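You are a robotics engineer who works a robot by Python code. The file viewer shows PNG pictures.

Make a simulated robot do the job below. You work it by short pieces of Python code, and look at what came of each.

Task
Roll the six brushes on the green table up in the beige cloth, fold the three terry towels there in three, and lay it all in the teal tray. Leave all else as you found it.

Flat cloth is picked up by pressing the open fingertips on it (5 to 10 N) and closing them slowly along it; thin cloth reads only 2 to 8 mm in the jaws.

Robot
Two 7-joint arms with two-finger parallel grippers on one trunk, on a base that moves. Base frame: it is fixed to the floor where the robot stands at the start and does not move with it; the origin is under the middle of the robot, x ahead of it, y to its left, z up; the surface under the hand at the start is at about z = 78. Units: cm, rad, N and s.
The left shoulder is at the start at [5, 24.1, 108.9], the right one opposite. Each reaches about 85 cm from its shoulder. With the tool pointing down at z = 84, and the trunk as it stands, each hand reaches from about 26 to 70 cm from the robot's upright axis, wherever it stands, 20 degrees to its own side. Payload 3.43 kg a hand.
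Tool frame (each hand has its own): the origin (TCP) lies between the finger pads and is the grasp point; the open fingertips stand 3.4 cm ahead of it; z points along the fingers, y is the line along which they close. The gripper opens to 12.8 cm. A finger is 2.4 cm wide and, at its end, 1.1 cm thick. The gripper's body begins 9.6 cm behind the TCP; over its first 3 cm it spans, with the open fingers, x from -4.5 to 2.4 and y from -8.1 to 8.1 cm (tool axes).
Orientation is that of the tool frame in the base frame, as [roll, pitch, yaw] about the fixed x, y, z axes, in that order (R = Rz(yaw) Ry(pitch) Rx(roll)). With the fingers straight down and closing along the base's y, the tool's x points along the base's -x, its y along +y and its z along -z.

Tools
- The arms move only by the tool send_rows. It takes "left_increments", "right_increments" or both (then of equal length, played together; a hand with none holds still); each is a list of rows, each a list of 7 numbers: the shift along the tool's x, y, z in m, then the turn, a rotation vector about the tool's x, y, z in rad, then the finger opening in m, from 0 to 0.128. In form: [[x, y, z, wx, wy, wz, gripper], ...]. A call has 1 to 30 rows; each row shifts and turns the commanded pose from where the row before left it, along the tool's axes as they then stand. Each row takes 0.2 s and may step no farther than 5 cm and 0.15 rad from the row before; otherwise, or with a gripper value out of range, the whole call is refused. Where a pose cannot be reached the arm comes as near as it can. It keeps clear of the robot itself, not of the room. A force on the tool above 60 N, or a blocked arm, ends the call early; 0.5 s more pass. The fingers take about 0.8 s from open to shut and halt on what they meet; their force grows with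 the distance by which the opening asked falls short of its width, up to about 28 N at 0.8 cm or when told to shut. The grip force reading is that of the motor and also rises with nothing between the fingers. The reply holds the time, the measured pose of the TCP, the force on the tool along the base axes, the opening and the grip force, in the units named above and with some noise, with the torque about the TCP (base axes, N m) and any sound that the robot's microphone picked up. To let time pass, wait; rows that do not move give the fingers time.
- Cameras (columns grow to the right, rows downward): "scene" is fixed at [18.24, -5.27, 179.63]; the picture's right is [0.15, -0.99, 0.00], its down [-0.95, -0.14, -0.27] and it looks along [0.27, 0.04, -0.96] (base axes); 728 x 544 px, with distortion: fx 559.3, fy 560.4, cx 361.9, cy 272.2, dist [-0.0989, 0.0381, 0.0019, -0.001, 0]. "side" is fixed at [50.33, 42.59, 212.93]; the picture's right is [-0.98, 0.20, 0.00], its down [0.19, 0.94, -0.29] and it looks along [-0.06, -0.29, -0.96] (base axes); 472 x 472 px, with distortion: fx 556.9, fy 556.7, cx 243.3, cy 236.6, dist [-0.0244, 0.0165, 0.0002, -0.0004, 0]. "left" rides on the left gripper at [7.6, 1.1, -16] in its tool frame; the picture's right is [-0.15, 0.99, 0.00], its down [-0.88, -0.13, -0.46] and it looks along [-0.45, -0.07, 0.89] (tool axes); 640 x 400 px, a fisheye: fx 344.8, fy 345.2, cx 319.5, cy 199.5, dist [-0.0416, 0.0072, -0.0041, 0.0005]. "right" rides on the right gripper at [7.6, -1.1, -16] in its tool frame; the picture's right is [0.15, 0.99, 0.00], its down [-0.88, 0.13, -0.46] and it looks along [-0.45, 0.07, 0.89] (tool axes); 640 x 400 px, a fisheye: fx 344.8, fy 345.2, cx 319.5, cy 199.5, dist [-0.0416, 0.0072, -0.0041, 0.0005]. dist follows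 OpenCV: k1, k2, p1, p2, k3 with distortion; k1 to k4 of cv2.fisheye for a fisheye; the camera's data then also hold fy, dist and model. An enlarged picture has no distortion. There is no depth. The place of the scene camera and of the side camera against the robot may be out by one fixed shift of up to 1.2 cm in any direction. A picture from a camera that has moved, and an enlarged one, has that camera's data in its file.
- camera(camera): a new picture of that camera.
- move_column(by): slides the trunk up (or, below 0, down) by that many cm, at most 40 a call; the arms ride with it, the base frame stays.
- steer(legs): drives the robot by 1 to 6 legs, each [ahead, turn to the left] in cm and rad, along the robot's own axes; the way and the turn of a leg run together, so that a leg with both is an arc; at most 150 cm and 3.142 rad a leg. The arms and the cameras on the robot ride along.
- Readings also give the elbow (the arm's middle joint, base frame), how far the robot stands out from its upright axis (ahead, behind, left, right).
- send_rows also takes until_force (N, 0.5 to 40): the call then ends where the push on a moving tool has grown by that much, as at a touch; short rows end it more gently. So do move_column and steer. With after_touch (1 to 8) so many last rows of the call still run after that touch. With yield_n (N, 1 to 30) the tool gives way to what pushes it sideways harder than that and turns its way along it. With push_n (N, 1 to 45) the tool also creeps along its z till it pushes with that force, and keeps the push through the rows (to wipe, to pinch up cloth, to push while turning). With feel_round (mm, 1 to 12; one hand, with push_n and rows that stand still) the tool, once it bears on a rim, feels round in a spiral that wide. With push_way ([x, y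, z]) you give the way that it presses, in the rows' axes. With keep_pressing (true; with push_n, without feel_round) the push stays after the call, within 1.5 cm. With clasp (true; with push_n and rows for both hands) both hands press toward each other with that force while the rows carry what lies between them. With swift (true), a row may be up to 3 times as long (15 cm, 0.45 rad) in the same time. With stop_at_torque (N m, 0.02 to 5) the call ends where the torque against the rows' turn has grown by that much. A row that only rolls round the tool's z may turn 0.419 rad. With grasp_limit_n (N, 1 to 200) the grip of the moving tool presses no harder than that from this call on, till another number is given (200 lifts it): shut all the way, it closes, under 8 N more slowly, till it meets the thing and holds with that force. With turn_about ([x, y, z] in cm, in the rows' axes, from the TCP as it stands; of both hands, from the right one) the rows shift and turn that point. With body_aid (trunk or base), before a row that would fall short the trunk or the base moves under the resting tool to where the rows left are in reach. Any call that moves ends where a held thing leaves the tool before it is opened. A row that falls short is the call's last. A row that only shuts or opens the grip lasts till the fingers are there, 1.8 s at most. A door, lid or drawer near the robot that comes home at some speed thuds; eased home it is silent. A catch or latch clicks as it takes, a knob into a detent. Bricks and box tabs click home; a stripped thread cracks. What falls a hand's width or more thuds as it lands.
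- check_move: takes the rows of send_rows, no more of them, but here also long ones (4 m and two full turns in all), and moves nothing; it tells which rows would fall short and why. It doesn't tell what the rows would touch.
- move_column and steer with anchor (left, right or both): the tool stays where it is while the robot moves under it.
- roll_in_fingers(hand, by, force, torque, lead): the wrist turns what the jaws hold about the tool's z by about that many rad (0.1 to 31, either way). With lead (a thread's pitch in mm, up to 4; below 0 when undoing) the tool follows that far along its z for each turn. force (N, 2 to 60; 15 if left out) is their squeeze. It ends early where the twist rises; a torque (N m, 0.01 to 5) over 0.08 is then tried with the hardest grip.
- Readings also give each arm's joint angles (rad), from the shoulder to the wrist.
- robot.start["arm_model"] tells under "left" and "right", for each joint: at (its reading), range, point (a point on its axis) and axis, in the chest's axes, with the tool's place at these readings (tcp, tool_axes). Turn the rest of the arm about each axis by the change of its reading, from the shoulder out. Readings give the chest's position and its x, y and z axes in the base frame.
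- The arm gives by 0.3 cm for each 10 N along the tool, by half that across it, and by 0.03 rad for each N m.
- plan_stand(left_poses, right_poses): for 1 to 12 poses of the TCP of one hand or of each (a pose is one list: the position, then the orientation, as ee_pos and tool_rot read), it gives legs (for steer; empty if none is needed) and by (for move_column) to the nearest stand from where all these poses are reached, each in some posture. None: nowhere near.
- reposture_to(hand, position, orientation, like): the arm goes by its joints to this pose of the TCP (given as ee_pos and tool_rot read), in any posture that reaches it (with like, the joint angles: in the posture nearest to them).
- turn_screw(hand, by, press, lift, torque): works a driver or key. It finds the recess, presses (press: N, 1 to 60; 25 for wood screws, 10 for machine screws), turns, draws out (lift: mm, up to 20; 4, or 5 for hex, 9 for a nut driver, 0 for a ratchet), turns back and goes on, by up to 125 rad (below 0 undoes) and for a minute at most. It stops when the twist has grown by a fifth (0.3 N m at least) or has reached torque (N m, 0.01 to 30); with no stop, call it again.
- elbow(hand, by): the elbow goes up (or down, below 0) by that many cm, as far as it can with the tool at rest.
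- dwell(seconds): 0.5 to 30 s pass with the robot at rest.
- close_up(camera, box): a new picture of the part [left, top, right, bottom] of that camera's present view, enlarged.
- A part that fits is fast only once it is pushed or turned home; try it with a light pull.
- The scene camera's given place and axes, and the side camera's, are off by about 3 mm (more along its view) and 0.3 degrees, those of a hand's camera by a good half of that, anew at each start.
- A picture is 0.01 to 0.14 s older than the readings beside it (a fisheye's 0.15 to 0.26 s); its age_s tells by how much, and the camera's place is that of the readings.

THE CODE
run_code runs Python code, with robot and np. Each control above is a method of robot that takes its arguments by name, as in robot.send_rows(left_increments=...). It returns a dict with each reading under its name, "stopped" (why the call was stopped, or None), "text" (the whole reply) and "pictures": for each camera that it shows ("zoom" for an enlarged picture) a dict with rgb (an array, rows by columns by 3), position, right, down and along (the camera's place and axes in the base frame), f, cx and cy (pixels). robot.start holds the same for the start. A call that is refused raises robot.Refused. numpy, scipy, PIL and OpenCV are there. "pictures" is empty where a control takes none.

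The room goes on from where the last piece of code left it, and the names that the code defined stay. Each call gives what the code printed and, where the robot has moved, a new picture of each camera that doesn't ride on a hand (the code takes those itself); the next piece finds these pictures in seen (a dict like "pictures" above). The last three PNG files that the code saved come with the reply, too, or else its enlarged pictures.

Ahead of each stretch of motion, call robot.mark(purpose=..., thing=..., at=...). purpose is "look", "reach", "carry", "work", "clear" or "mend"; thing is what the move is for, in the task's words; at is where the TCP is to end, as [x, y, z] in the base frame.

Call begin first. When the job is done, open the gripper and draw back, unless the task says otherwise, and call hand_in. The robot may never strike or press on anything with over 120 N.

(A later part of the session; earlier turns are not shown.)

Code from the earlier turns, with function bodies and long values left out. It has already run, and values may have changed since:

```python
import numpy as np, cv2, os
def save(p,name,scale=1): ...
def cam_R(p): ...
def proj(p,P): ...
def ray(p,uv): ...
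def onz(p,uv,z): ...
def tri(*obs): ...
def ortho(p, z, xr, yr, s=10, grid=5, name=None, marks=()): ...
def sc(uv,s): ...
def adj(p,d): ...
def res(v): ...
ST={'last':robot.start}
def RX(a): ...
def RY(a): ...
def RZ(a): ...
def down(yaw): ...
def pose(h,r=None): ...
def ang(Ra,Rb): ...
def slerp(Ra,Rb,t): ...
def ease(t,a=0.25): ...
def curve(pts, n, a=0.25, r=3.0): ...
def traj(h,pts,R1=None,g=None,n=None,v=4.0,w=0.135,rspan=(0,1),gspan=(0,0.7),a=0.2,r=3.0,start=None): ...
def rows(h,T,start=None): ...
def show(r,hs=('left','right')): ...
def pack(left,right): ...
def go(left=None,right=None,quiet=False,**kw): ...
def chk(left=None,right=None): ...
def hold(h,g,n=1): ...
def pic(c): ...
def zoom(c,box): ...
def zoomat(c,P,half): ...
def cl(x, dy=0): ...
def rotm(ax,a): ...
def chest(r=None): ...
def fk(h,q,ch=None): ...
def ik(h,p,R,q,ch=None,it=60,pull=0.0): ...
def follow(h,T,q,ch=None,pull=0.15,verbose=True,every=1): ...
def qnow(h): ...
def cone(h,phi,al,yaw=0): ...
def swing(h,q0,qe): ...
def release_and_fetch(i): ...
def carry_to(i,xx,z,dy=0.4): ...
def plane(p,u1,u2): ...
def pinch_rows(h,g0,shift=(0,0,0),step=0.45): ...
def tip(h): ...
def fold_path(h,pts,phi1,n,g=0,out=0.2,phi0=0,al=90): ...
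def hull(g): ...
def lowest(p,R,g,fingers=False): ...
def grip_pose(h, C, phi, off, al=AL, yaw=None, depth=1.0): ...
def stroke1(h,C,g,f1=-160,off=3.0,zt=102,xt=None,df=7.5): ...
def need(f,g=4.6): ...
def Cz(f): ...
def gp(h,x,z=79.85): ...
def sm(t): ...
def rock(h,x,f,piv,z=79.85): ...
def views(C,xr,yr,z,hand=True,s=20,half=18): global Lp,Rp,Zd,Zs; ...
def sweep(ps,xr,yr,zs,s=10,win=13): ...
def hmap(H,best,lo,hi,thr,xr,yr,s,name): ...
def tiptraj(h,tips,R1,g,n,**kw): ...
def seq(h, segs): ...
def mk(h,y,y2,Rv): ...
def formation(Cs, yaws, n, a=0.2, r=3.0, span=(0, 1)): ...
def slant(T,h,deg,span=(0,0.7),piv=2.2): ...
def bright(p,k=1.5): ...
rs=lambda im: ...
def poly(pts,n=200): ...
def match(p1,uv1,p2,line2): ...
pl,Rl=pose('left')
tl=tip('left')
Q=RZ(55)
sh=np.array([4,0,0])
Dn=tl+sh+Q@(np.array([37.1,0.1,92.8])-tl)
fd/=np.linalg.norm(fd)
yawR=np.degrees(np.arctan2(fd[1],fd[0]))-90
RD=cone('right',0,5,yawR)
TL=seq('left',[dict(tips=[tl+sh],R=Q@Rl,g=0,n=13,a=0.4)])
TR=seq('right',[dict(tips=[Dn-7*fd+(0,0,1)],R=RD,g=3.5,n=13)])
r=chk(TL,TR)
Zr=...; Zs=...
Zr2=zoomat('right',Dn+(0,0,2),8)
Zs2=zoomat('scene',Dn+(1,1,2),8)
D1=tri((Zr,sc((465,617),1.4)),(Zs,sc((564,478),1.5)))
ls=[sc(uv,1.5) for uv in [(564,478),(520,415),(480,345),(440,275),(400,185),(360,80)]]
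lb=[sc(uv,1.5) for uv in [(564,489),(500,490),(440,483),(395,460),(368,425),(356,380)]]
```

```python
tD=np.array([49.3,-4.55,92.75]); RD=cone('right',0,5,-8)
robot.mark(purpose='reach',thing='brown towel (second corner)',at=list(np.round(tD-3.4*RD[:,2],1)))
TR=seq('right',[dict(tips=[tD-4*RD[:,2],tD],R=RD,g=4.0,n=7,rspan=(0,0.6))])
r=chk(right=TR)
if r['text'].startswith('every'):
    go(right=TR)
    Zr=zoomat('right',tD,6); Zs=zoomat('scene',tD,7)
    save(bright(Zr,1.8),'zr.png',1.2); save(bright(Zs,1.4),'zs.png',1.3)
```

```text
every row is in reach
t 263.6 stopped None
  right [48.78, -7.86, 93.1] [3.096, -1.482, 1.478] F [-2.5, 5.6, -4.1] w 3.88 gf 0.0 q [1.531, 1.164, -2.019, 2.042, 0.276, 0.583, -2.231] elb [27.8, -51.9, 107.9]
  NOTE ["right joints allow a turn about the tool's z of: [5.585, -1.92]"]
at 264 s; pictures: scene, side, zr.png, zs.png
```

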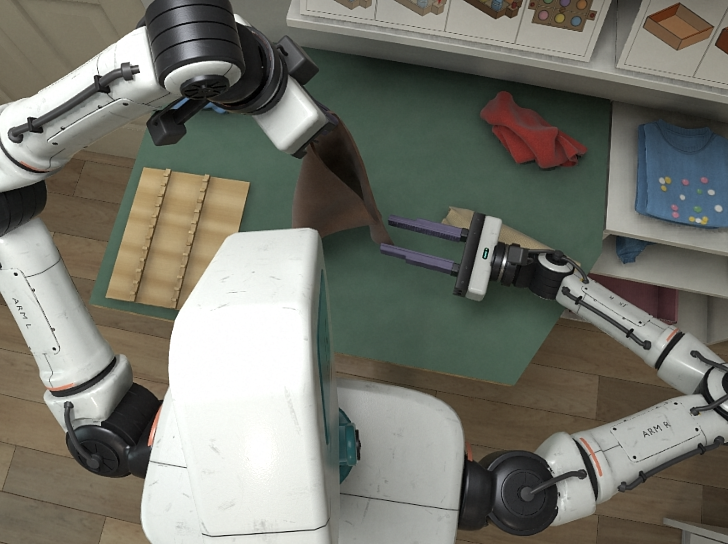

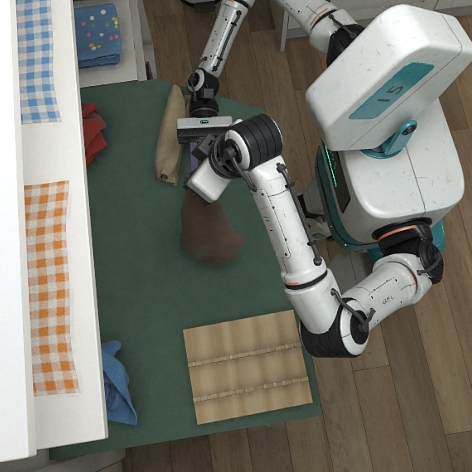

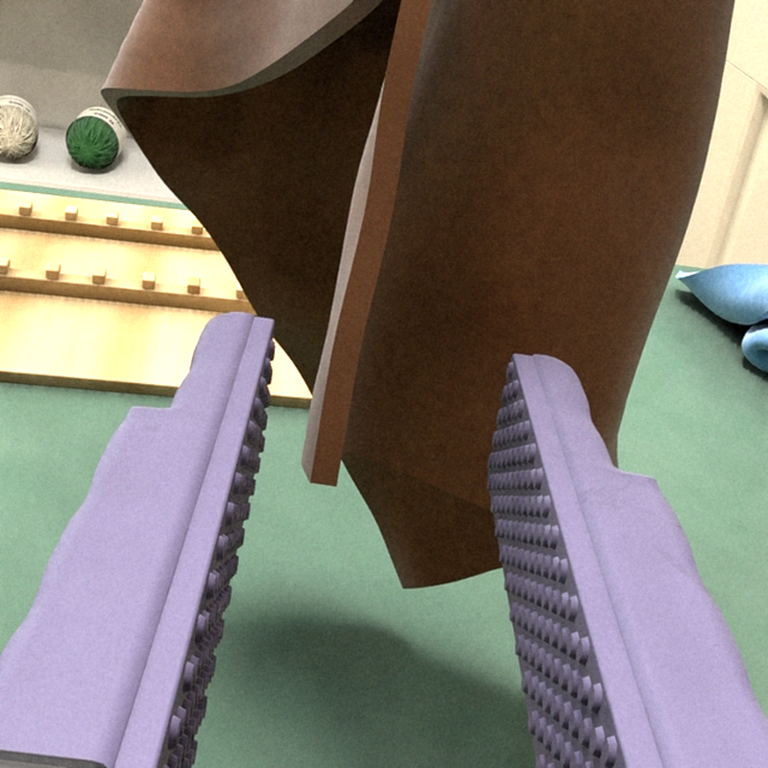

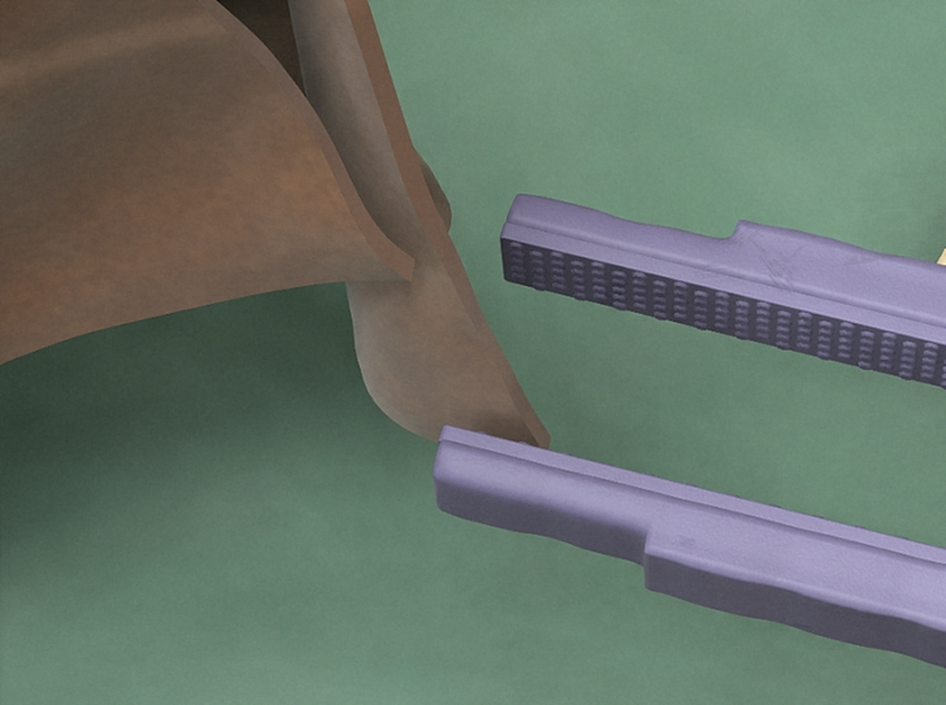

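```python
pr,Rr=pose('right')
go(right=[(pr+np.array([-0.35,0.2,0]),Rr,2.6),(pr+np.array([-0.6,0.35,0]),Rr,0),(pr+np.array([-0.6,0.35,0]),Rr,0)])
def coneo(h,phi,al,yaw=0): return cone(h,phi,al,yaw)@RZ(180)
TL=seq('left',[dict(tips=[(46,13,115),(41,18.3,107.5)],R=coneo('left',0,50),g=0,n=18,r=8)])
TR=seq('right',[dict(tips=[(46,-10,98),(41,-10.2,107.5)],R=cone('right',0,60),g=0,n=18,r=8)])
print([round(float(np.linalg.norm((a[0]+3.4*a[1][:,2])-(b[0]+3.4*b[1][:,2]))),1) for a,b in zip(TL,TR)])
follow('left',TL,qnow('left'),every=6); follow('right',TR,qnow('right'),every=6)
r=chk(TL,TR)
```

```text
t 265.2 stopped None
  right [48.18, -7.54, 93.12] [3.094, -1.482, 1.478] F [-2.8, 6.2, -2.9] w 0.28 gf 28.1 q [1.524, 1.171, -2.014, 2.066, 0.279, 0.562, -2.241] elb [27.6, -52.0, 107.8]
  NOTE ["right joints allow a turn about the tool's z of: [5.585, -1.92]"]
[29.3, 28.9, 28.4, 27.8, 27.5, 27.3, 27.1, 27.0, 26.9, 26.8, 26.7, 26.8, 26.9, 27.2, 27.6, 28.1, 28.4, 28.5]
0 [ 50.8   4.9 123.9] [ 2.33  0.42 -1.37  1.47  2.02 -1.73  0.43] err 0.00 0.000 margin 0.28 elb [ 35.  35. 130.] wr [ 43.  11. 145.]
6 [ 47.2  11.3 119.9] [ 2.17  0.78 -1.24  1.79  2.12 -1.64  0.19] err 0.00 0.000 margin 0.36 elb [ 33.  44. 123.] wr [ 41.  21. 140.]
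12 [ 43.1  17.7 113.9] [ 1.87  1.13 -1.06  2.    2.28 -1.59 -0.26] err 0.00 0.000 margin 0.42 elb [ 28.  51. 115.] wr [ 41.  31. 133.]
17 [ 41.   20.5 110.1] [ 1.63  1.29 -0.94  2.06  2.37 -1.58 -0.56] err 0.00 0.000 margin 0.43 elb [ 24.  53. 111.] wr [ 41.  36. 128.]
0 [48.1 -7.7 93.3] [ 1.32  1.2  -1.76  2.07  0.07  0.54 -2.05] err 0.00 0.000 margin 0.44 elb [ 26. -52. 106.] wr [ 45. -31.  96.]
6 [ 46.1 -11.7  98.7] [ 1.35  1.35 -1.36  2.2  -0.73  0.77 -1.04] err 0.00 0.000 margin 0.32 elb [ 22. -54. 108.] wr [ 44. -33. 109.]
12 [ 42.8 -12.4 106.4] [ 1.69  1.16 -1.16  2.17 -0.92  1.29 -0.43] err 0.00 0.000 margin 0.34 elb [ 28. -52. 112.] wr [ 42. -28. 124.]
17 [ 41.  -11.9 110.4] [ 2.    0.98 -1.29  2.07 -0.85  1.49 -0.29] err 0.00 0.000 margin 0.44 elb [ 31. -49. 118.] wr [ 41. -24. 131.]
every row is in reach
at 266 s; pictures: scene, side
```

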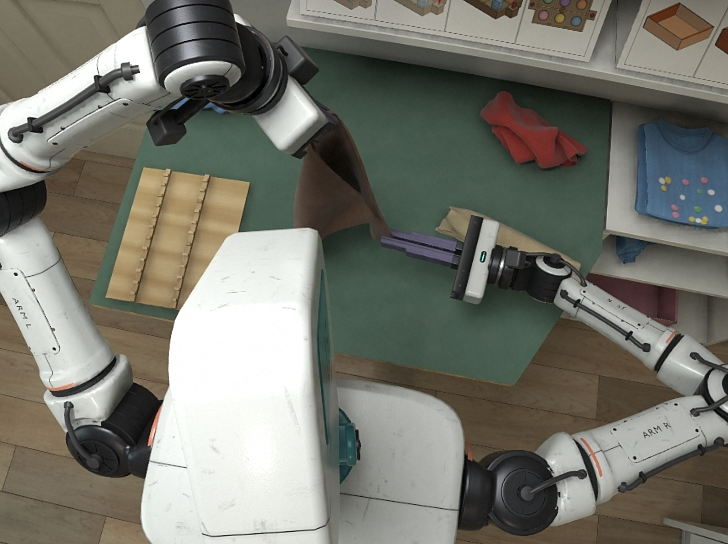

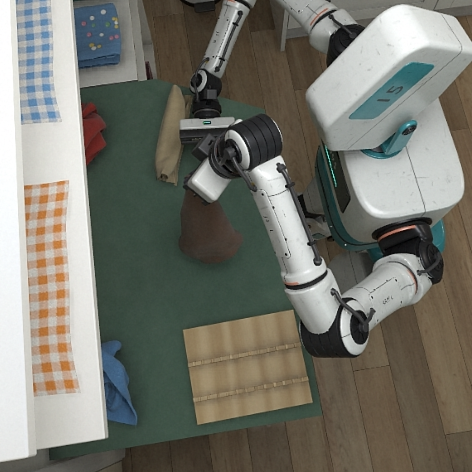

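```python
TL=seq('left',[dict(tips=[(45,13,115),(38,18.3,107.5)],R=coneo('left',0,50),g=0,n=18,r=8)])
TR=seq('right',[dict(tips=[(45,-10,98),(38,-10.2,107.5)],R=cone('right',0,60),g=0,n=18,r=8)])
r=chk(TL,TR)
if r['text'].startswith('every'):
    robot.mark(purpose='work',thing='brown towel (spread it)',at=list(np.round(TR[-1][0],1)))
    go(TL,TR)
    Lp=pic('left'); Rp=pic('right')
    save(np.vstack([bright(Lp,1.3),bright(Rp,1.3)]),'h.png',1.5); save(bright(zoomat('side',(38,4,98),22),1.4),'zd.png',2)
```

```text
every row is in reach
t 269.9 stopped None
  left [37.99, 20.54, 110.14] [-3.14, 0.693, 1.572] F [0.1, 1.6, 1.9] w 0.35 gf 4.8 q [1.738, 1.379, -1.026, 2.145, 2.438, -1.55, -0.546] elb [21.2, 54.2, 111.7]
  right [38.05, -11.92, 110.37] [-3.14, -0.522, 1.569] F [-2.1, 4.2, -1.1] w 0.28 gf 27.9 q [2.615, 1.009, -1.939, 2.159, -0.6, 1.265, -0.478] elb [23.7, -49.3, 124.7]
  NOTE ["left joints allow a turn about the tool's z of: [2.443, -3.491]", "right joints allow a turn about the tool's z of: [3.665, -2.793]"]
at 272 s; pictures: scene, side, h.png, zd.png
```

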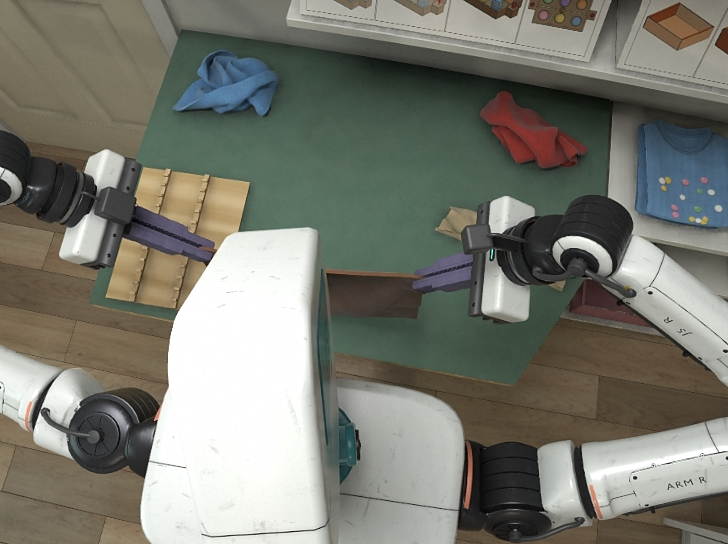

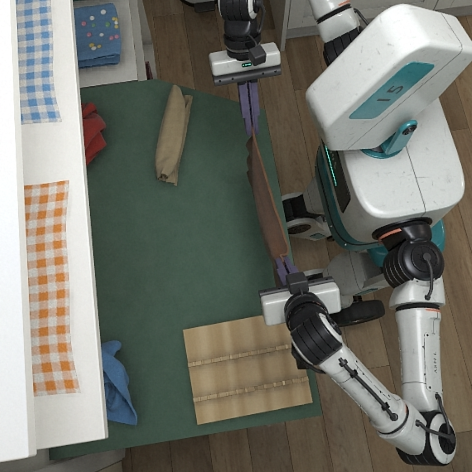

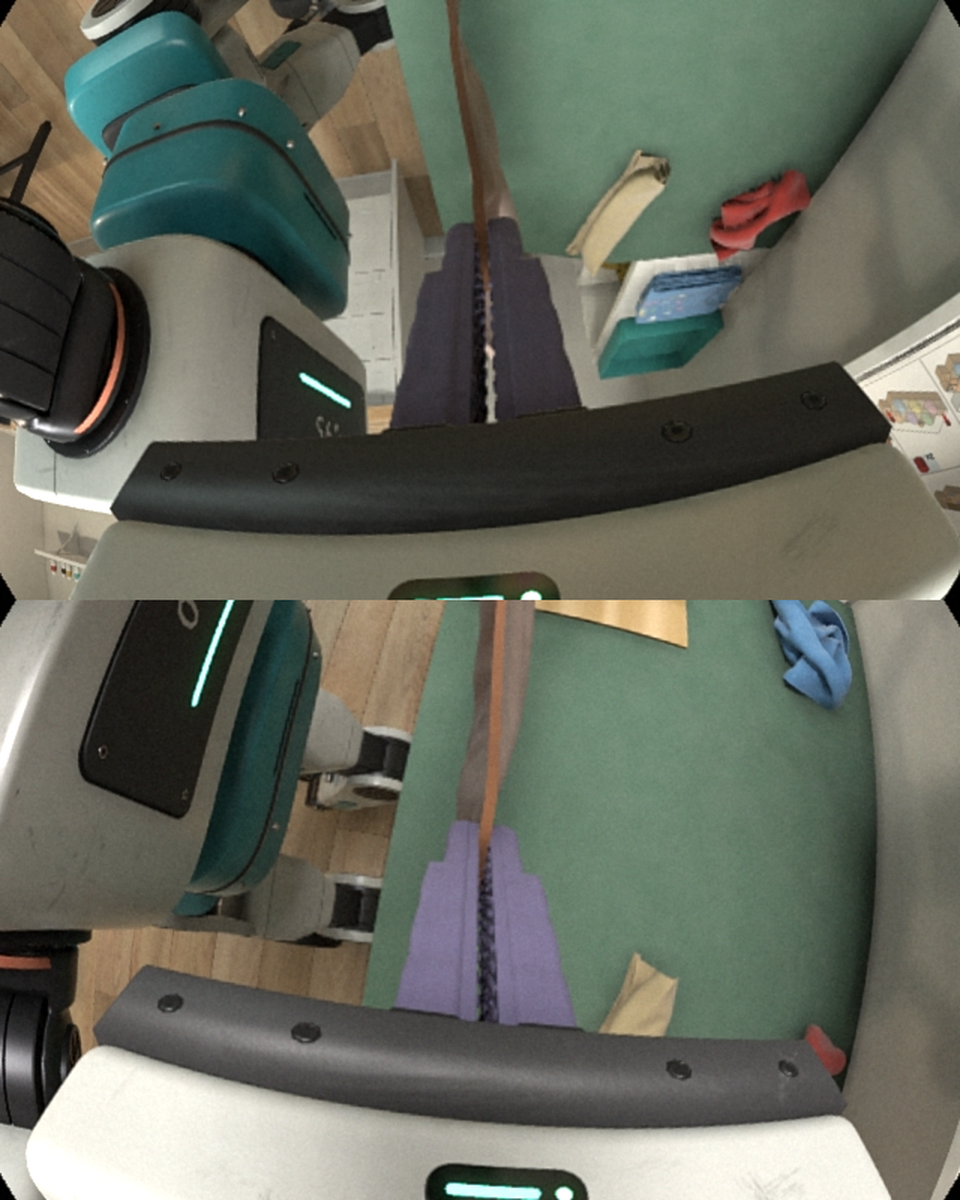

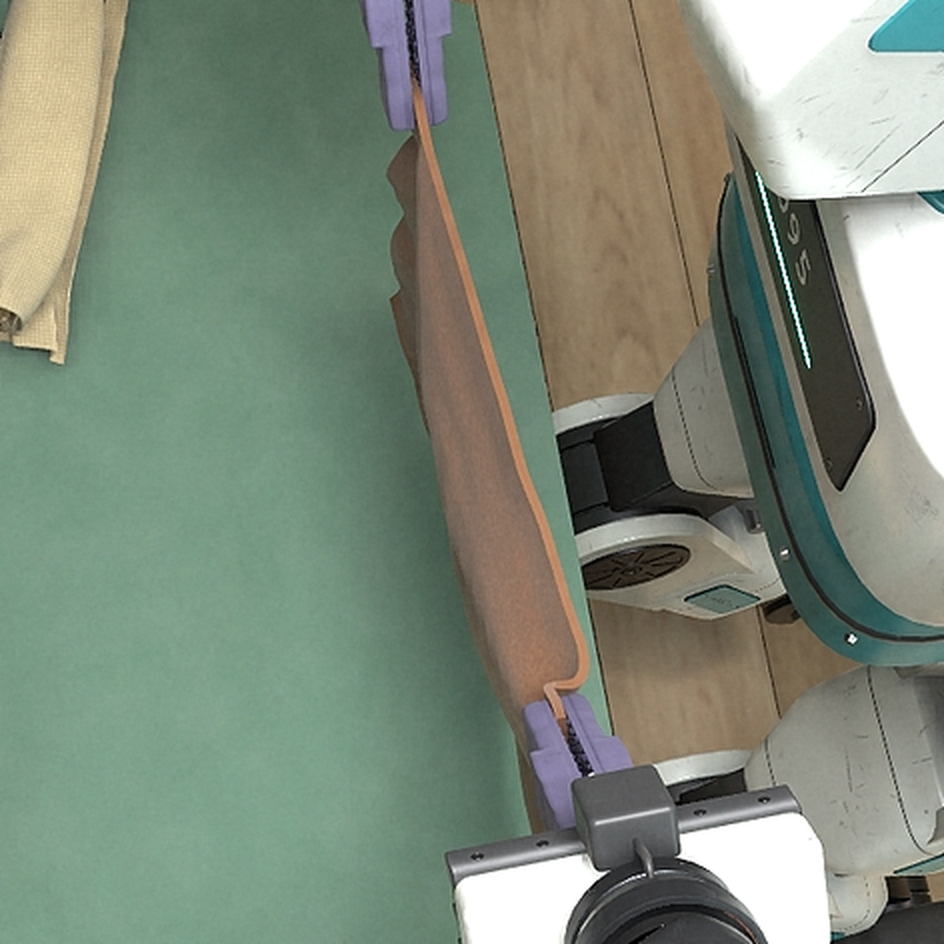

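```python
P=lambda y:[(40.5,y,103.2),(61.0,y,84.5)]
TL=seq('left',[dict(tips=P(18.7),R=coneo('left',0,50),g=0,n=16,r=4)])
TR=seq('right',[dict(tips=P(-10.6),R=cone('right',0,62),g=0,n=16,r=4)])
follow('left',TL,qnow('left'),every=5); follow('right',TR,qnow('right'),every=5)
r=chk(TL,TR)
if r['text'].startswith('every'):
    robot.mark(purpose='work',thing='brown towel (lay it flat)',at=list(np.round(TR[-1][0],1)))
    go(TL,TR)
    views((52,4,79),(34,68),(-18,26),78.4,s=15,half=26,hand=False)
    Lp=pic('left'); Rp=pic('right'); save(np.vstack([bright(Lp,1.3),bright(Rp,1.3)]),'h.png',1.5)
```

```text
0 [ 38.2  20.6 109.8] [ 1.7   1.38 -1.    2.15  2.43 -1.55 -0.55] err 0.00 0.000 margin 0.37 elb [ 21.  54. 111.] wr [ 38.  36. 128.]
5 [ 45.1  20.9 101.6] [ 1.4   1.32 -1.02  2.06  2.21 -1.43 -0.76] err 0.00 0.000 margin 0.46 elb [ 23.  54. 109.] wr [ 45.  36. 120.]
10 [54.6 20.9 93. ] [ 1.2   1.09 -1.04  1.74  2.01 -1.39 -0.96] err 0.00 0.000 margin 0.61 elb [ 29.  51. 105.] wr [ 55.  36. 111.]
15 [61.  20.9 87.1] [ 1.13  0.89 -1.03  1.43  1.9  -1.41 -1.13] err 0.00 0.000 margin 0.60 elb [ 33.  47. 101.] wr [ 61.  36. 105.]
0 [ 38.2 -11.9 110. ] [ 2.32  1.04 -1.61  2.16 -0.72  1.36 -0.35] err 0.00 0.000 margin 0.35 elb [ 27. -50. 121.] wr [ 38. -24. 130.]
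5 [ 45.2 -12.3 101.9] [ 1.86  1.01 -1.44  2.1  -1.03  1.34 -0.43] err 0.00 0.000 margin 0.42 elb [ 31. -49. 115.] wr [ 45. -24. 122.]
10 [ 54.6 -12.2  93.3] [ 1.62  0.87 -1.48  1.81 -1.22  1.28 -0.65] err 0.00 0.000 margin 0.71 elb [ 35. -46. 111.] wr [ 55. -23. 114.]
15 [ 61.  -12.2  87.5] [ 1.49  0.72 -1.48  1.52 -1.28  1.26 -0.83] err 0.00 0.000 margin 0.75 elb [ 38. -43. 107.] wr [ 61. -23. 108.]
every row is in reach
t 275.3 stopped None
  left [61.04, 20.96, 87.12] [3.138, 0.703, 1.574] F [-0.8, 0.4, 2.3] w 0.35 gf 5.4 q [1.342, 0.944, -1.358, 1.433, 2.079, -1.272, -1.192] elb [33.3, 48.1, 105.2]
  right [60.97, -11.98, 87.48] [-3.136, -0.49, 1.574] F [-0.5, 2.4, 0.8] w 0.28 gf 28.4 q [1.908, 0.641, -2.115, 1.51, -0.829, 0.965, -1.026] elb [38.7, -41.3, 116.8]
  NOTE ["left joints allow a turn about the tool's z of: [1.745, -4.538]", "right joints allow a turn about the tool's z of: [4.363, -2.094]"]
at 275 s; pictures: scene, side, o1.png, h.png
```

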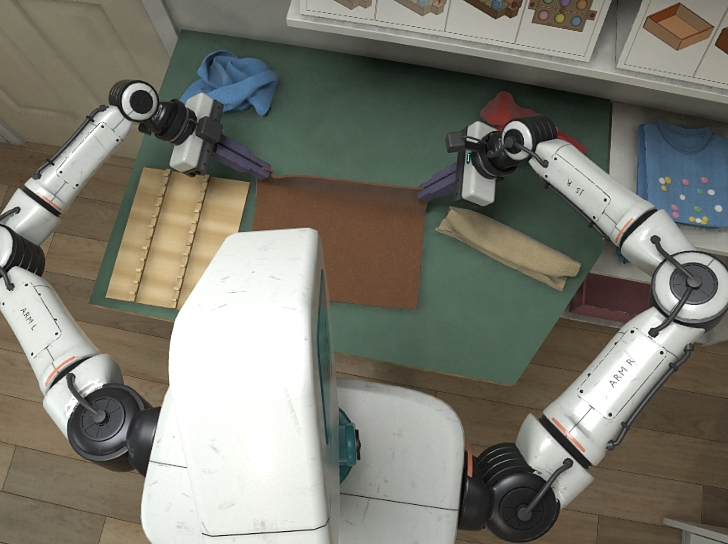

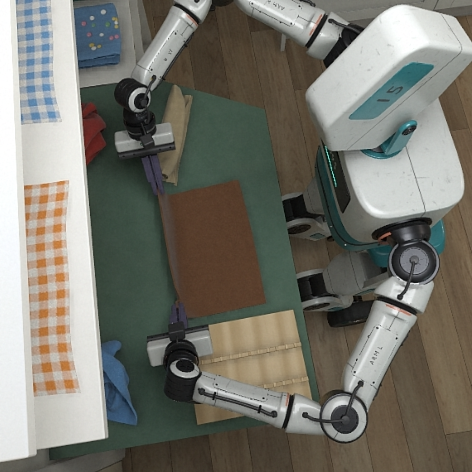

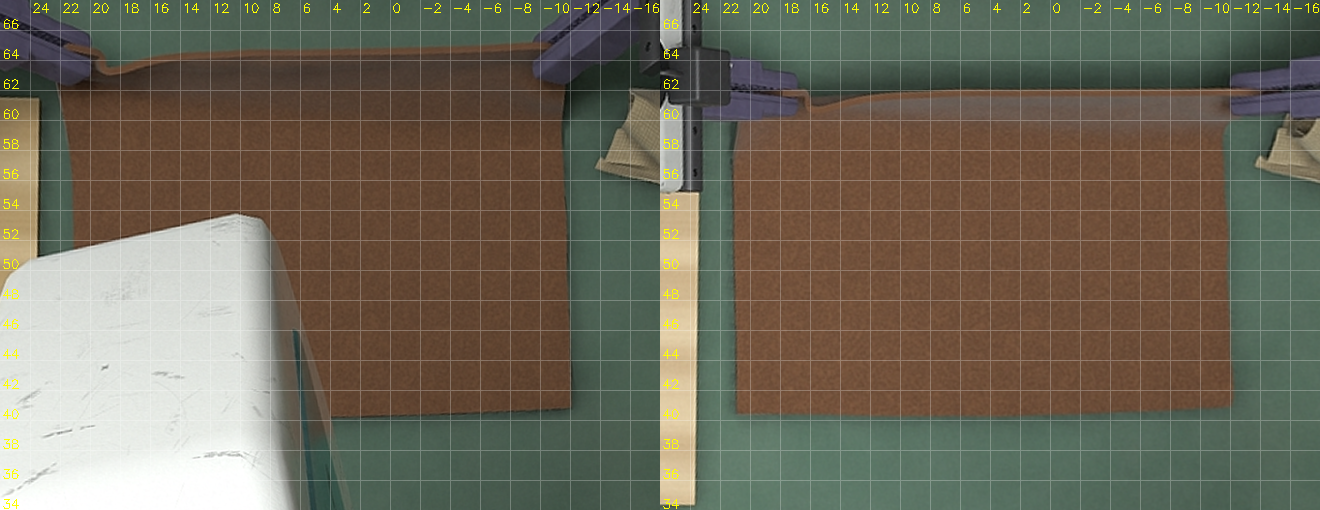

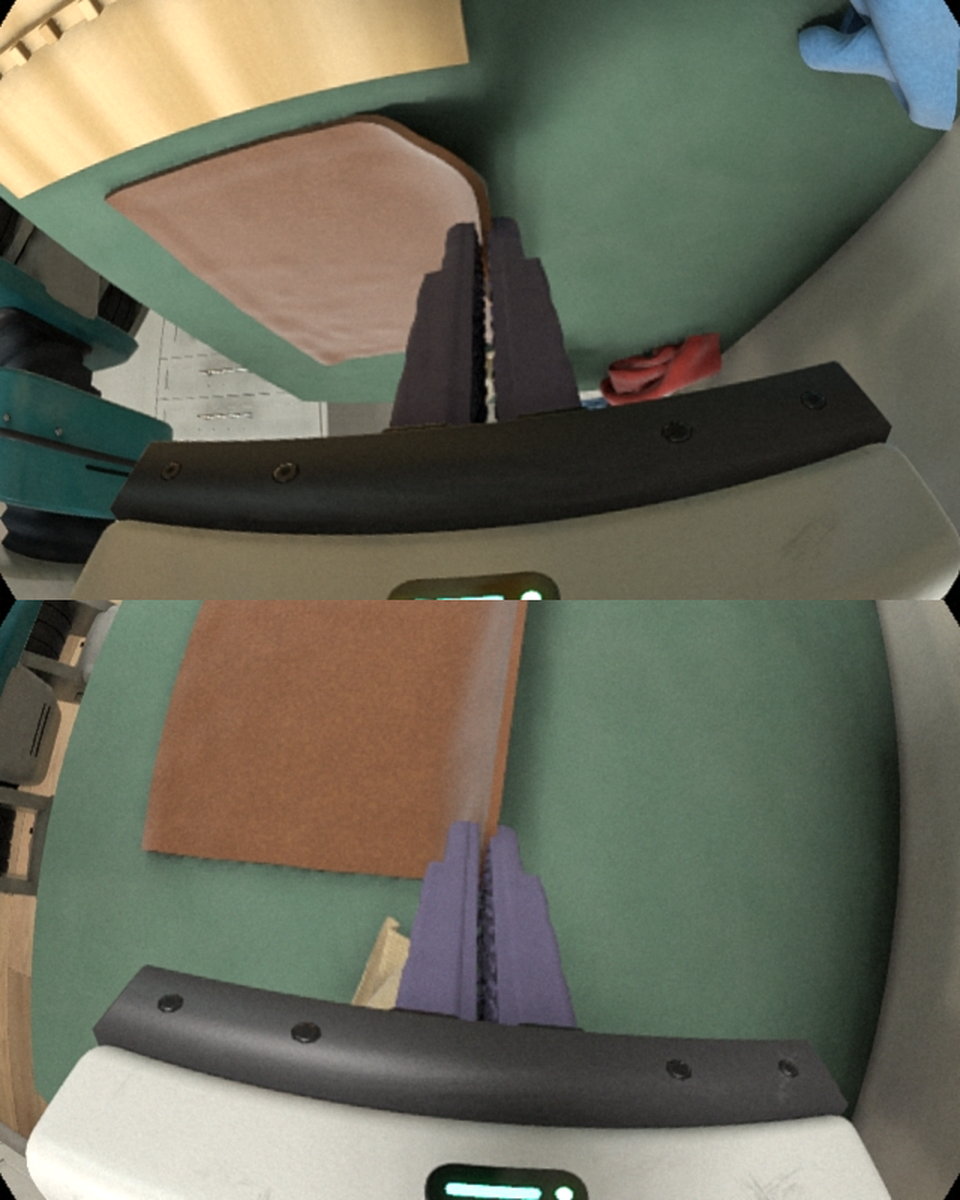

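```python
P=lambda y,z:[(58.3,y,85.4),(54.6,y,83.6),(52.2,y,z)]
TL=seq('left',[dict(tips=P(19.0,80.3),R=coneo('left',-30,50),g=0,n=11,r=2.5)])
TR=seq('right',[dict(tips=P(-10.6,80.1),R=cone('right',-30,62),g=0,n=11,r=2.5)])
follow('left',TL,qnow('left'),every=5); follow('right',TR,qnow('right'),every=5)
r=chk(TL,TR)
if r['text'].startswith('every'):
    robot.mark(purpose='work',thing='brown towel (first third)',at=list(np.round(TR[-1][0],1)))
    go(TL,TR)
    views((52,4,79),(34,68),(-18,26),78.9,s=15,half=26,hand=False)
    Lp=pic('left'); Rp=pic('right'); save(np.vstack([bright(Lp,1.3),bright(Rp,1.3)]),'h.png',1.5)
```

```text
0 [60.7 21.  87.2] [ 1.27  0.95 -1.25  1.46  2.02 -1.29 -1.17] err 0.00 0.000 margin 0.71 elb [ 33.  48. 104.] wr [ 60.  36. 105.]
5 [54.6 21.2 86.4] [ 0.92  1.23 -0.98  1.94  1.84 -1.01 -1.16] err 0.00 0.000 margin 0.58 elb [ 24.  53. 103.] wr [ 49.  36. 104.]
10 [50.9 21.2 82.6] [ 0.6   1.41 -0.93  2.16  1.68 -0.6  -1.28] err 0.00 0.000 margin 0.36 elb [ 19.  54. 104.] wr [42. 36. 98.]
0 [ 60.7 -12.   87.6] [ 1.76  0.71 -1.88  1.54 -1.03  1.06 -0.92] err 0.00 0.000 margin 0.69 elb [ 38. -43. 113.] wr [ 61. -23. 108.]
5 [ 54.4 -12.2  86.7] [ 1.45  0.99 -1.52  2.07 -1.65  1.   -0.56] err 0.00 0.000 margin 0.45 elb [ 33. -49. 107.] wr [ 48. -23. 107.]
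10 [ 50.7 -12.2  82.7] [ 1.06  1.09 -1.36  2.33 -2.22  0.92 -0.38] err 0.00 0.000 margin 0.18 elb [ 28. -51. 102.] wr [ 40. -23. 101.]
every row is in reach
t 277.9 stopped None
  left [50.81, 21.14, 82.61] [2.499, 0.588, 1.171] F [-1.1, 0.3, 2.6] w 0.35 gf 5.7 q [1.058, 1.436, -1.421, 2.159, 1.738, -0.532, -1.3] elb [19.4, 54.6, 106.5]
  right [50.71, -12.28, 82.68] [2.562, -0.422, 1.831] F [0.7, 3.8, 0.3] w 0.28 gf 27.9 q [1.78, 1.031, -2.154, 2.332, -2.311, 0.635, -0.054] elb [31.2, -49.9, 111.7]
  NOTE ["left joints allow a turn about the tool's z of: [1.571, -4.189]", "right joints allow a turn about the tool's z of: [3.316, -3.316]"]
at 278 s; pictures: scene, side, o1.png, h.png
```

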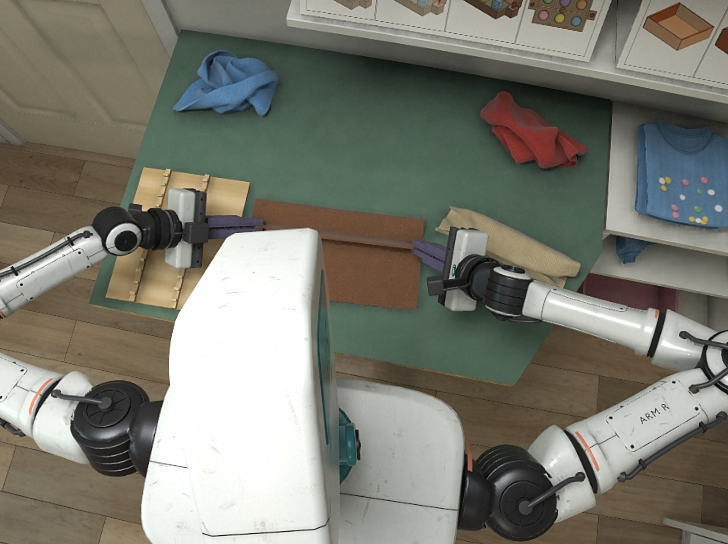

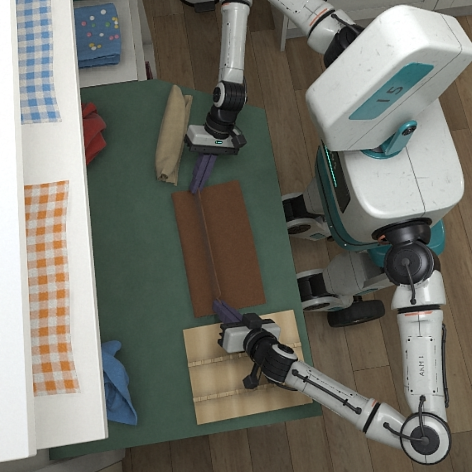

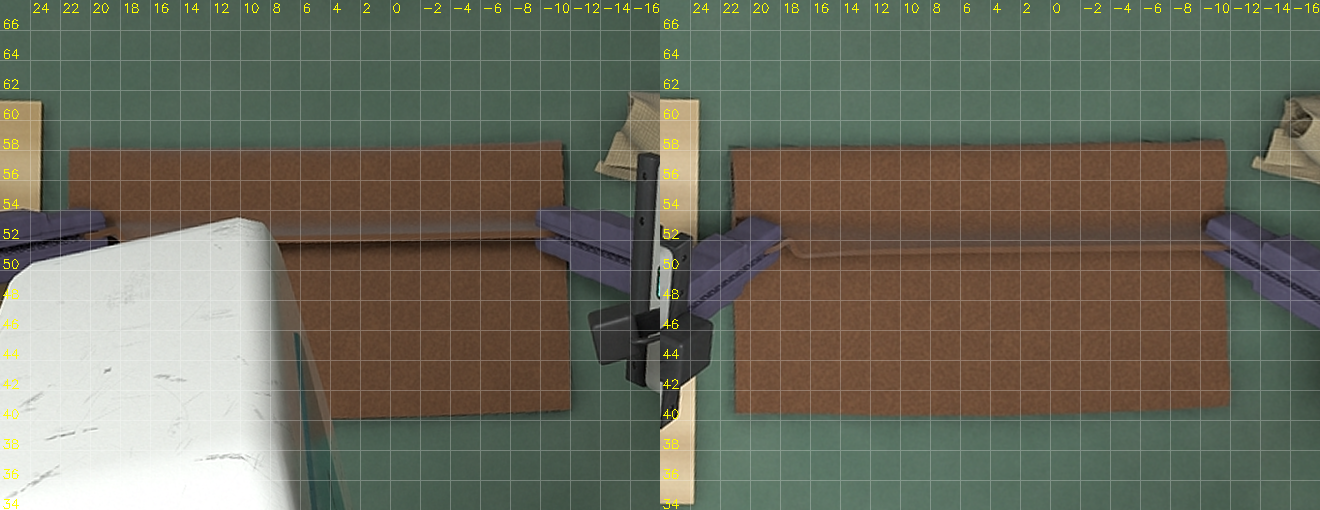

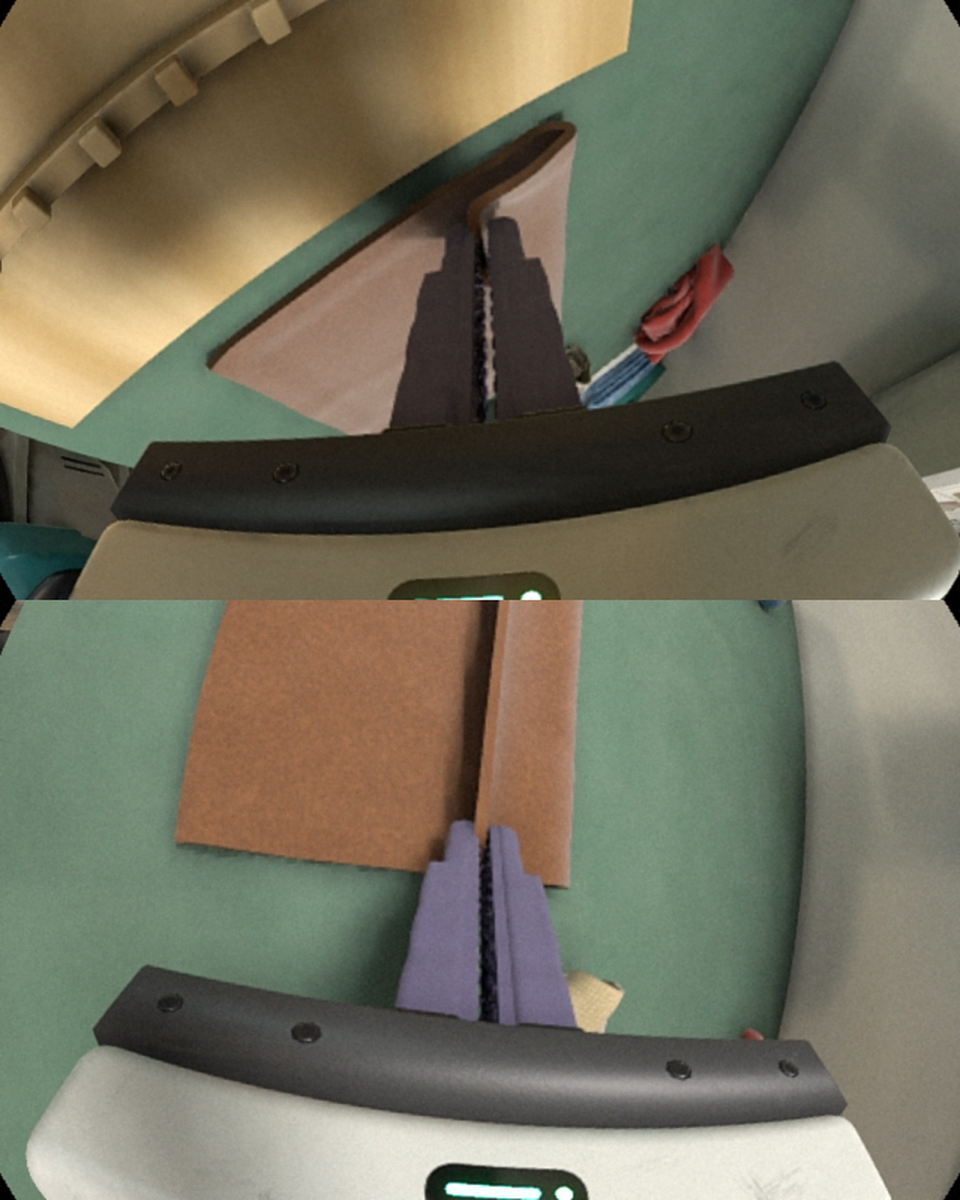

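```python
def release_to(h,Rv,tgt,g1=2.6,g2=3.2,back=(-3.5,0,0.8),n=10):
    t=tip(h); R=pose(h)[1]; c=R[:,1]*(1 if R[2,1]>0 else -1)   # closing axis, upper finger's side
    return seq(h,[dict(tips=[t+c*(g1-0.4)/2],g=g1,n=3,gspan=(0,1),a=0.05),
                  dict(tips=[t+c*(g1-0.4)/2+np.array(back),np.array(tgt)+(1.5,0,1),tgt],R=Rv,g=g2,n=n,rspan=(0.1,0.95),r=2.5)])
robot.mark(purpose='reach',thing='brown towel (near corners)',at=[41.8,-10.5,85])
TL=release_to('left',down(-90),(41.7,19.4,81.6)); TR=release_to('right',down(-90),(42.0,-10.5,81.6))
follow('left',TL,qnow('left'),every=4); follow('right',TR,qnow('right'),every=4)
r=chk(TL,TR)
if r['text'].startswith('every'):
    go(TL,TR)
    views((50,4,79),(34,64),(-18,26),78.6,s=15,half=26,hand=True)
    save(np.vstack([bright(Lp,1.3),bright(Rp,1.3)]),'h.png',1.5)
```

```text
0 [51.1 21.1 82.8] [ 1.01  1.43 -1.35  2.15  1.74 -0.55 -1.3 ] err 0.00 0.000 margin 0.36 elb [ 20.  55. 106.] wr [42. 36. 99.]
4 [50.4 21.1 83.5] [ 0.87  1.44 -1.18  2.19  1.68 -0.61 -1.22] err 0.00 0.000 margin 0.32 elb [ 19.  55. 106.] wr [ 42.  36. 100.]
8 [45.3 20.1 85.4] [ 1.14  1.19 -1.15  2.35  1.42 -1.37 -0.52] err 0.00 0.000 margin 0.16 elb [ 26.  52. 104.] wr [ 41.  26. 108.]
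12 [41.7 19.4 85. ] [ 1.57  0.96 -1.59  2.32  1.55 -1.55 -0.21] err 0.00 0.000 margin 0.20 elb [ 33.  48. 109.] wr [ 42.  19. 109.]
0 [ 51.  -12.3  82.9] [ 1.51  1.09 -1.83  2.32 -2.24  0.75 -0.22] err 0.00 0.000 margin 0.19 elb [ 30. -51. 108.] wr [ 41. -23. 101.]
4 [ 50.3 -12.2  83.6] [ 1.15  1.1  -1.41  2.35 -2.18  0.94 -0.35] err 0.00 0.000 margin 0.16 elb [ 29. -51. 103.] wr [ 40. -23. 102.]
8 [ 45.5 -11.2  85.4] [ 1.47  0.82 -1.51  2.31 -1.8   1.4  -0.12] err 0.00 0.000 margin 0.21 elb [ 37. -45. 107.] wr [ 41. -16. 108.]
12 [ 42.  -10.5  85. ] [ 1.71  0.61 -1.74  2.2  -1.53  1.43  0.01] err 0.00 0.000 margin 0.31 elb [ 40. -40. 113.] wr [ 42. -11. 109.]
every row is in reach
t 280.9 stopped None
  left [41.77, 19.4, 85.04] [-3.138, 0.002, 1.572] F [1.4, -0.2, 0.6] w 3.15 gf 0.2 q [1.431, 0.953, -1.445, 2.311, 1.524, -1.634, -0.216] elb [33.4, 48.2, 106.8]
  right [42.04, -10.4, 84.98] [-3.142, 0.007, 1.571] F [-1.8, 0.9, 1.4] w 3.18 gf 0.1 q [2.009, 0.515, -2.046, 2.197, -1.391, 1.164, -0.017] elb [39.6, -37.8, 120.29]
  NOTE ["left joints allow a turn about the tool's z of: [2.793, -3.142]", "right joints allow a turn about the tool's z of: [3.316, -2.967]"]
at 281 s; pictures: scene, side, o1.png, h.png
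```

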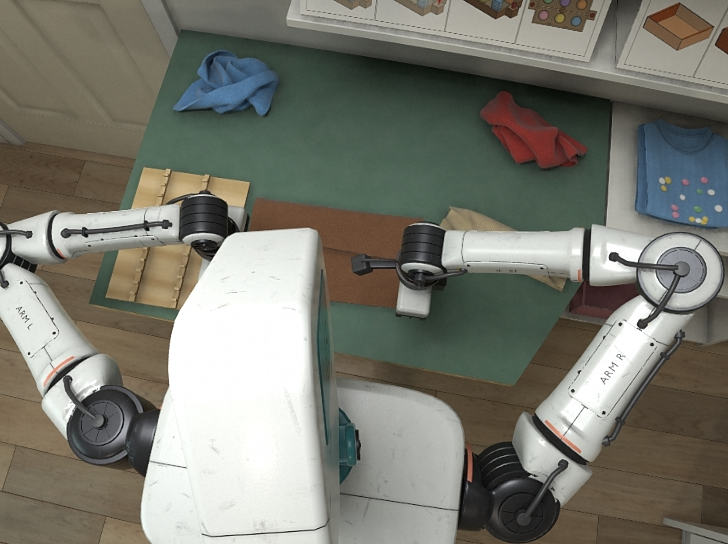

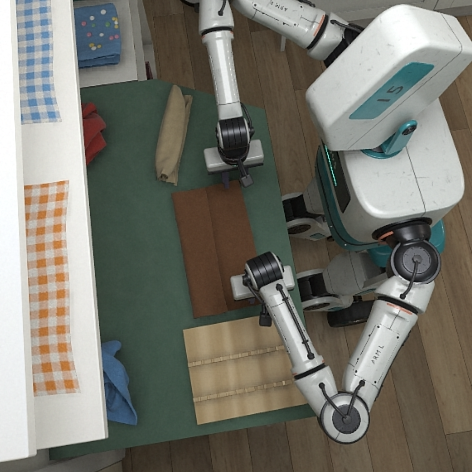

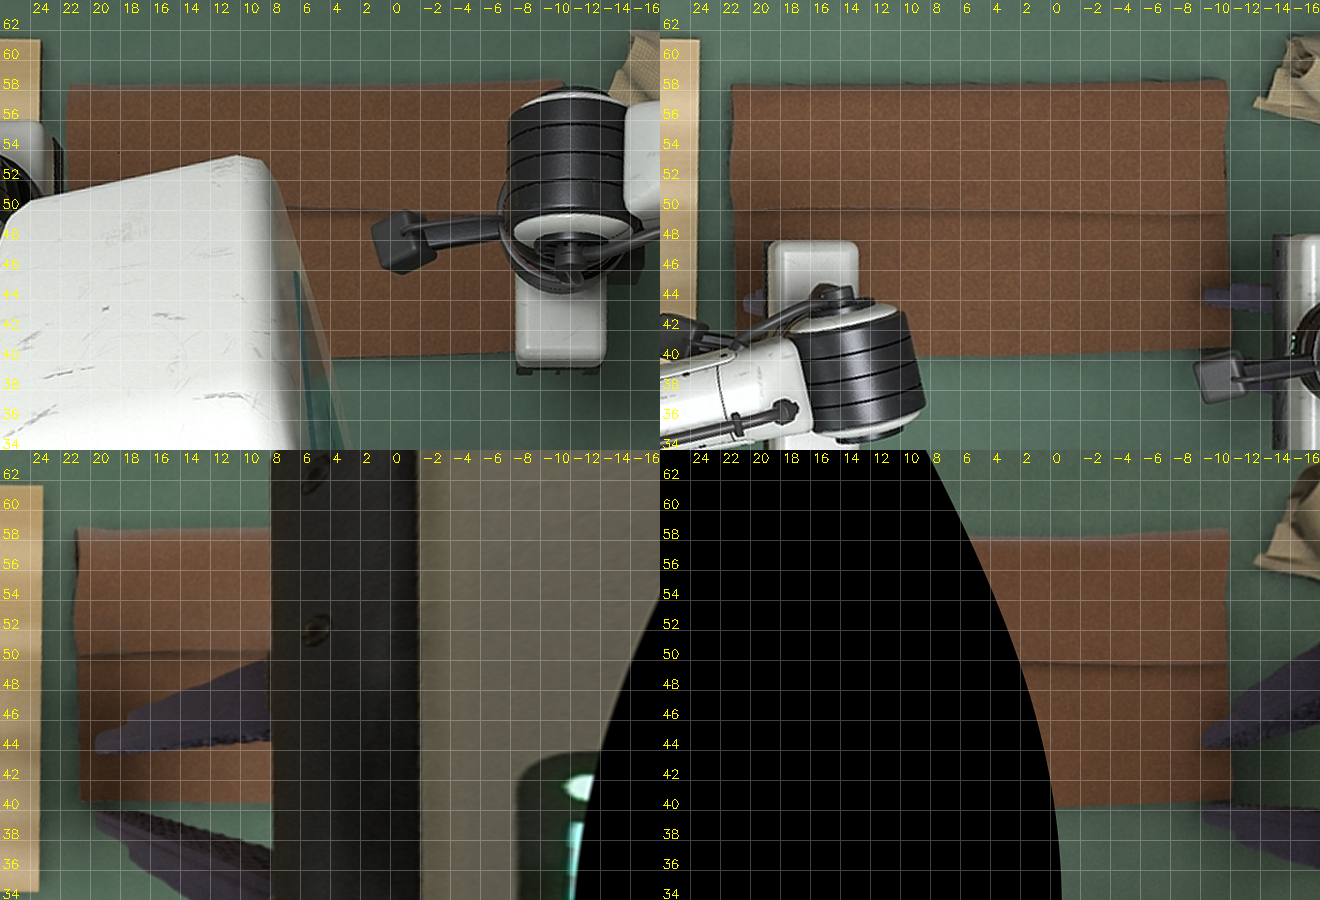

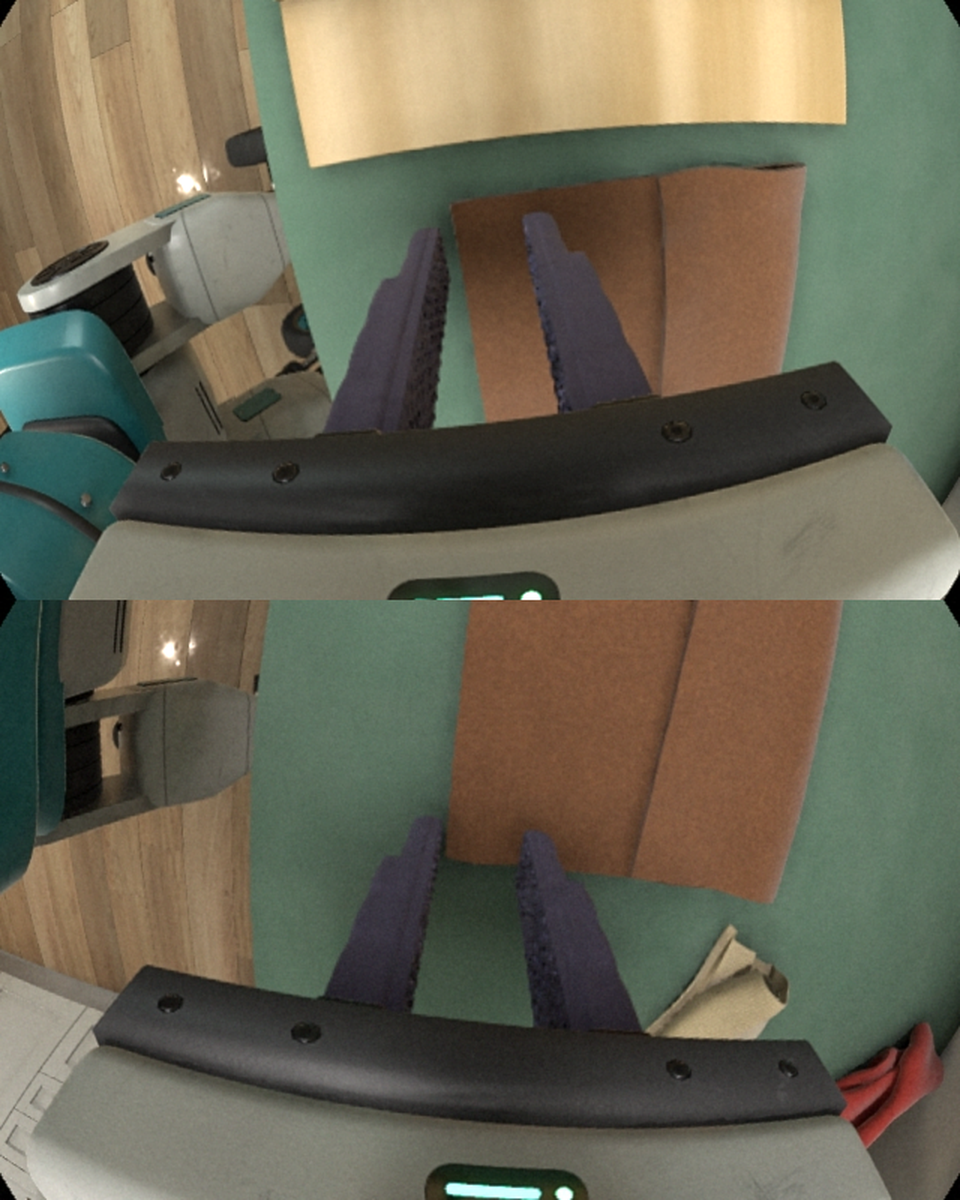

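```python
robot.mark(purpose='reach',thing='brown towel (near corners)',at=[42.0,-10.5,81.8])
TL=traj('left',[(41.75,19.4,82.0)],down(-90),3.2,n=4); TR=traj('right',[(42.05,-10.5,82.0)],down(-90),3.2,n=4)
go(TL,TR,quiet=True)
go(hold('left',3.2,3),hold('right',3.2,3),push_n=7)
go(pinch_rows('left',3.2,(1.2,0,0),step=0.5),pinch_rows('right',3.2,(1.2,0,0),step=0.5),push_n=7)
Zl=zoomat('left',tip('left'),6); Zr=zoomat('right',tip('right'),6); Lp=pic('left'); Rp=pic('right')
save(np.hstack([bright(Zl,1.6),bright(Zr,1.6)]),'z1.png',1); save(np.vstack([bright(Lp,1.3),bright(Rp,1.3)]),'h.png',1.5)
```

```text
t 283.0 stopped None
  left [41.8, 19.39, 81.77] [3.135, 0.0, 1.573] F [0.7, -0.4, 5.3] w 3.15 gf 0.1 q [1.36, 0.953, -1.494, 2.307, 1.41, -1.58, -0.22] elb [33.1, 48.2, 105.3]
  right [42.02, -10.53, 81.75] [3.14, -0.003, 1.571] F [-1.0, 2.2, 3.8] w 3.18 gf 0.0 q [1.939, 0.506, -2.096, 2.194, -1.492, 1.11, 0.014] elb [40.4, -37.6, 118.4]
  NOTE ["left joints allow a turn about the tool's z of: [2.793, -3.142]", "right joints allow a turn about the tool's z of: [2.967, -2.967]"]
t 284.9 stopped None
  left [42.82, 19.35, 81.75] [3.142, -0.003, 1.569] F [-1.6, -0.3, 7.2] w 0.42 gf 28.2 q [1.361, 0.934, -1.491, 2.262, 1.417, -1.585, -0.25] elb [33.6, 47.9, 105.3]
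  right [43.05, -10.51, 81.73] [3.138, -0.005, 1.574] F [-4.6, 2.9, 5.9] w 0.42 gf 28.7 q [1.932, 0.506, -2.093, 2.159, -1.485, 1.115, -0.023] elb [40.5, -37.6, 118.2]
  NOTE ["left joints allow a turn about the tool's z of: [2.618, -3.316]", "right joints allow a turn about the tool's z of: [3.142, -2.967]"]
at 285 s; pictures: scene, side, z1.png, h.png
```

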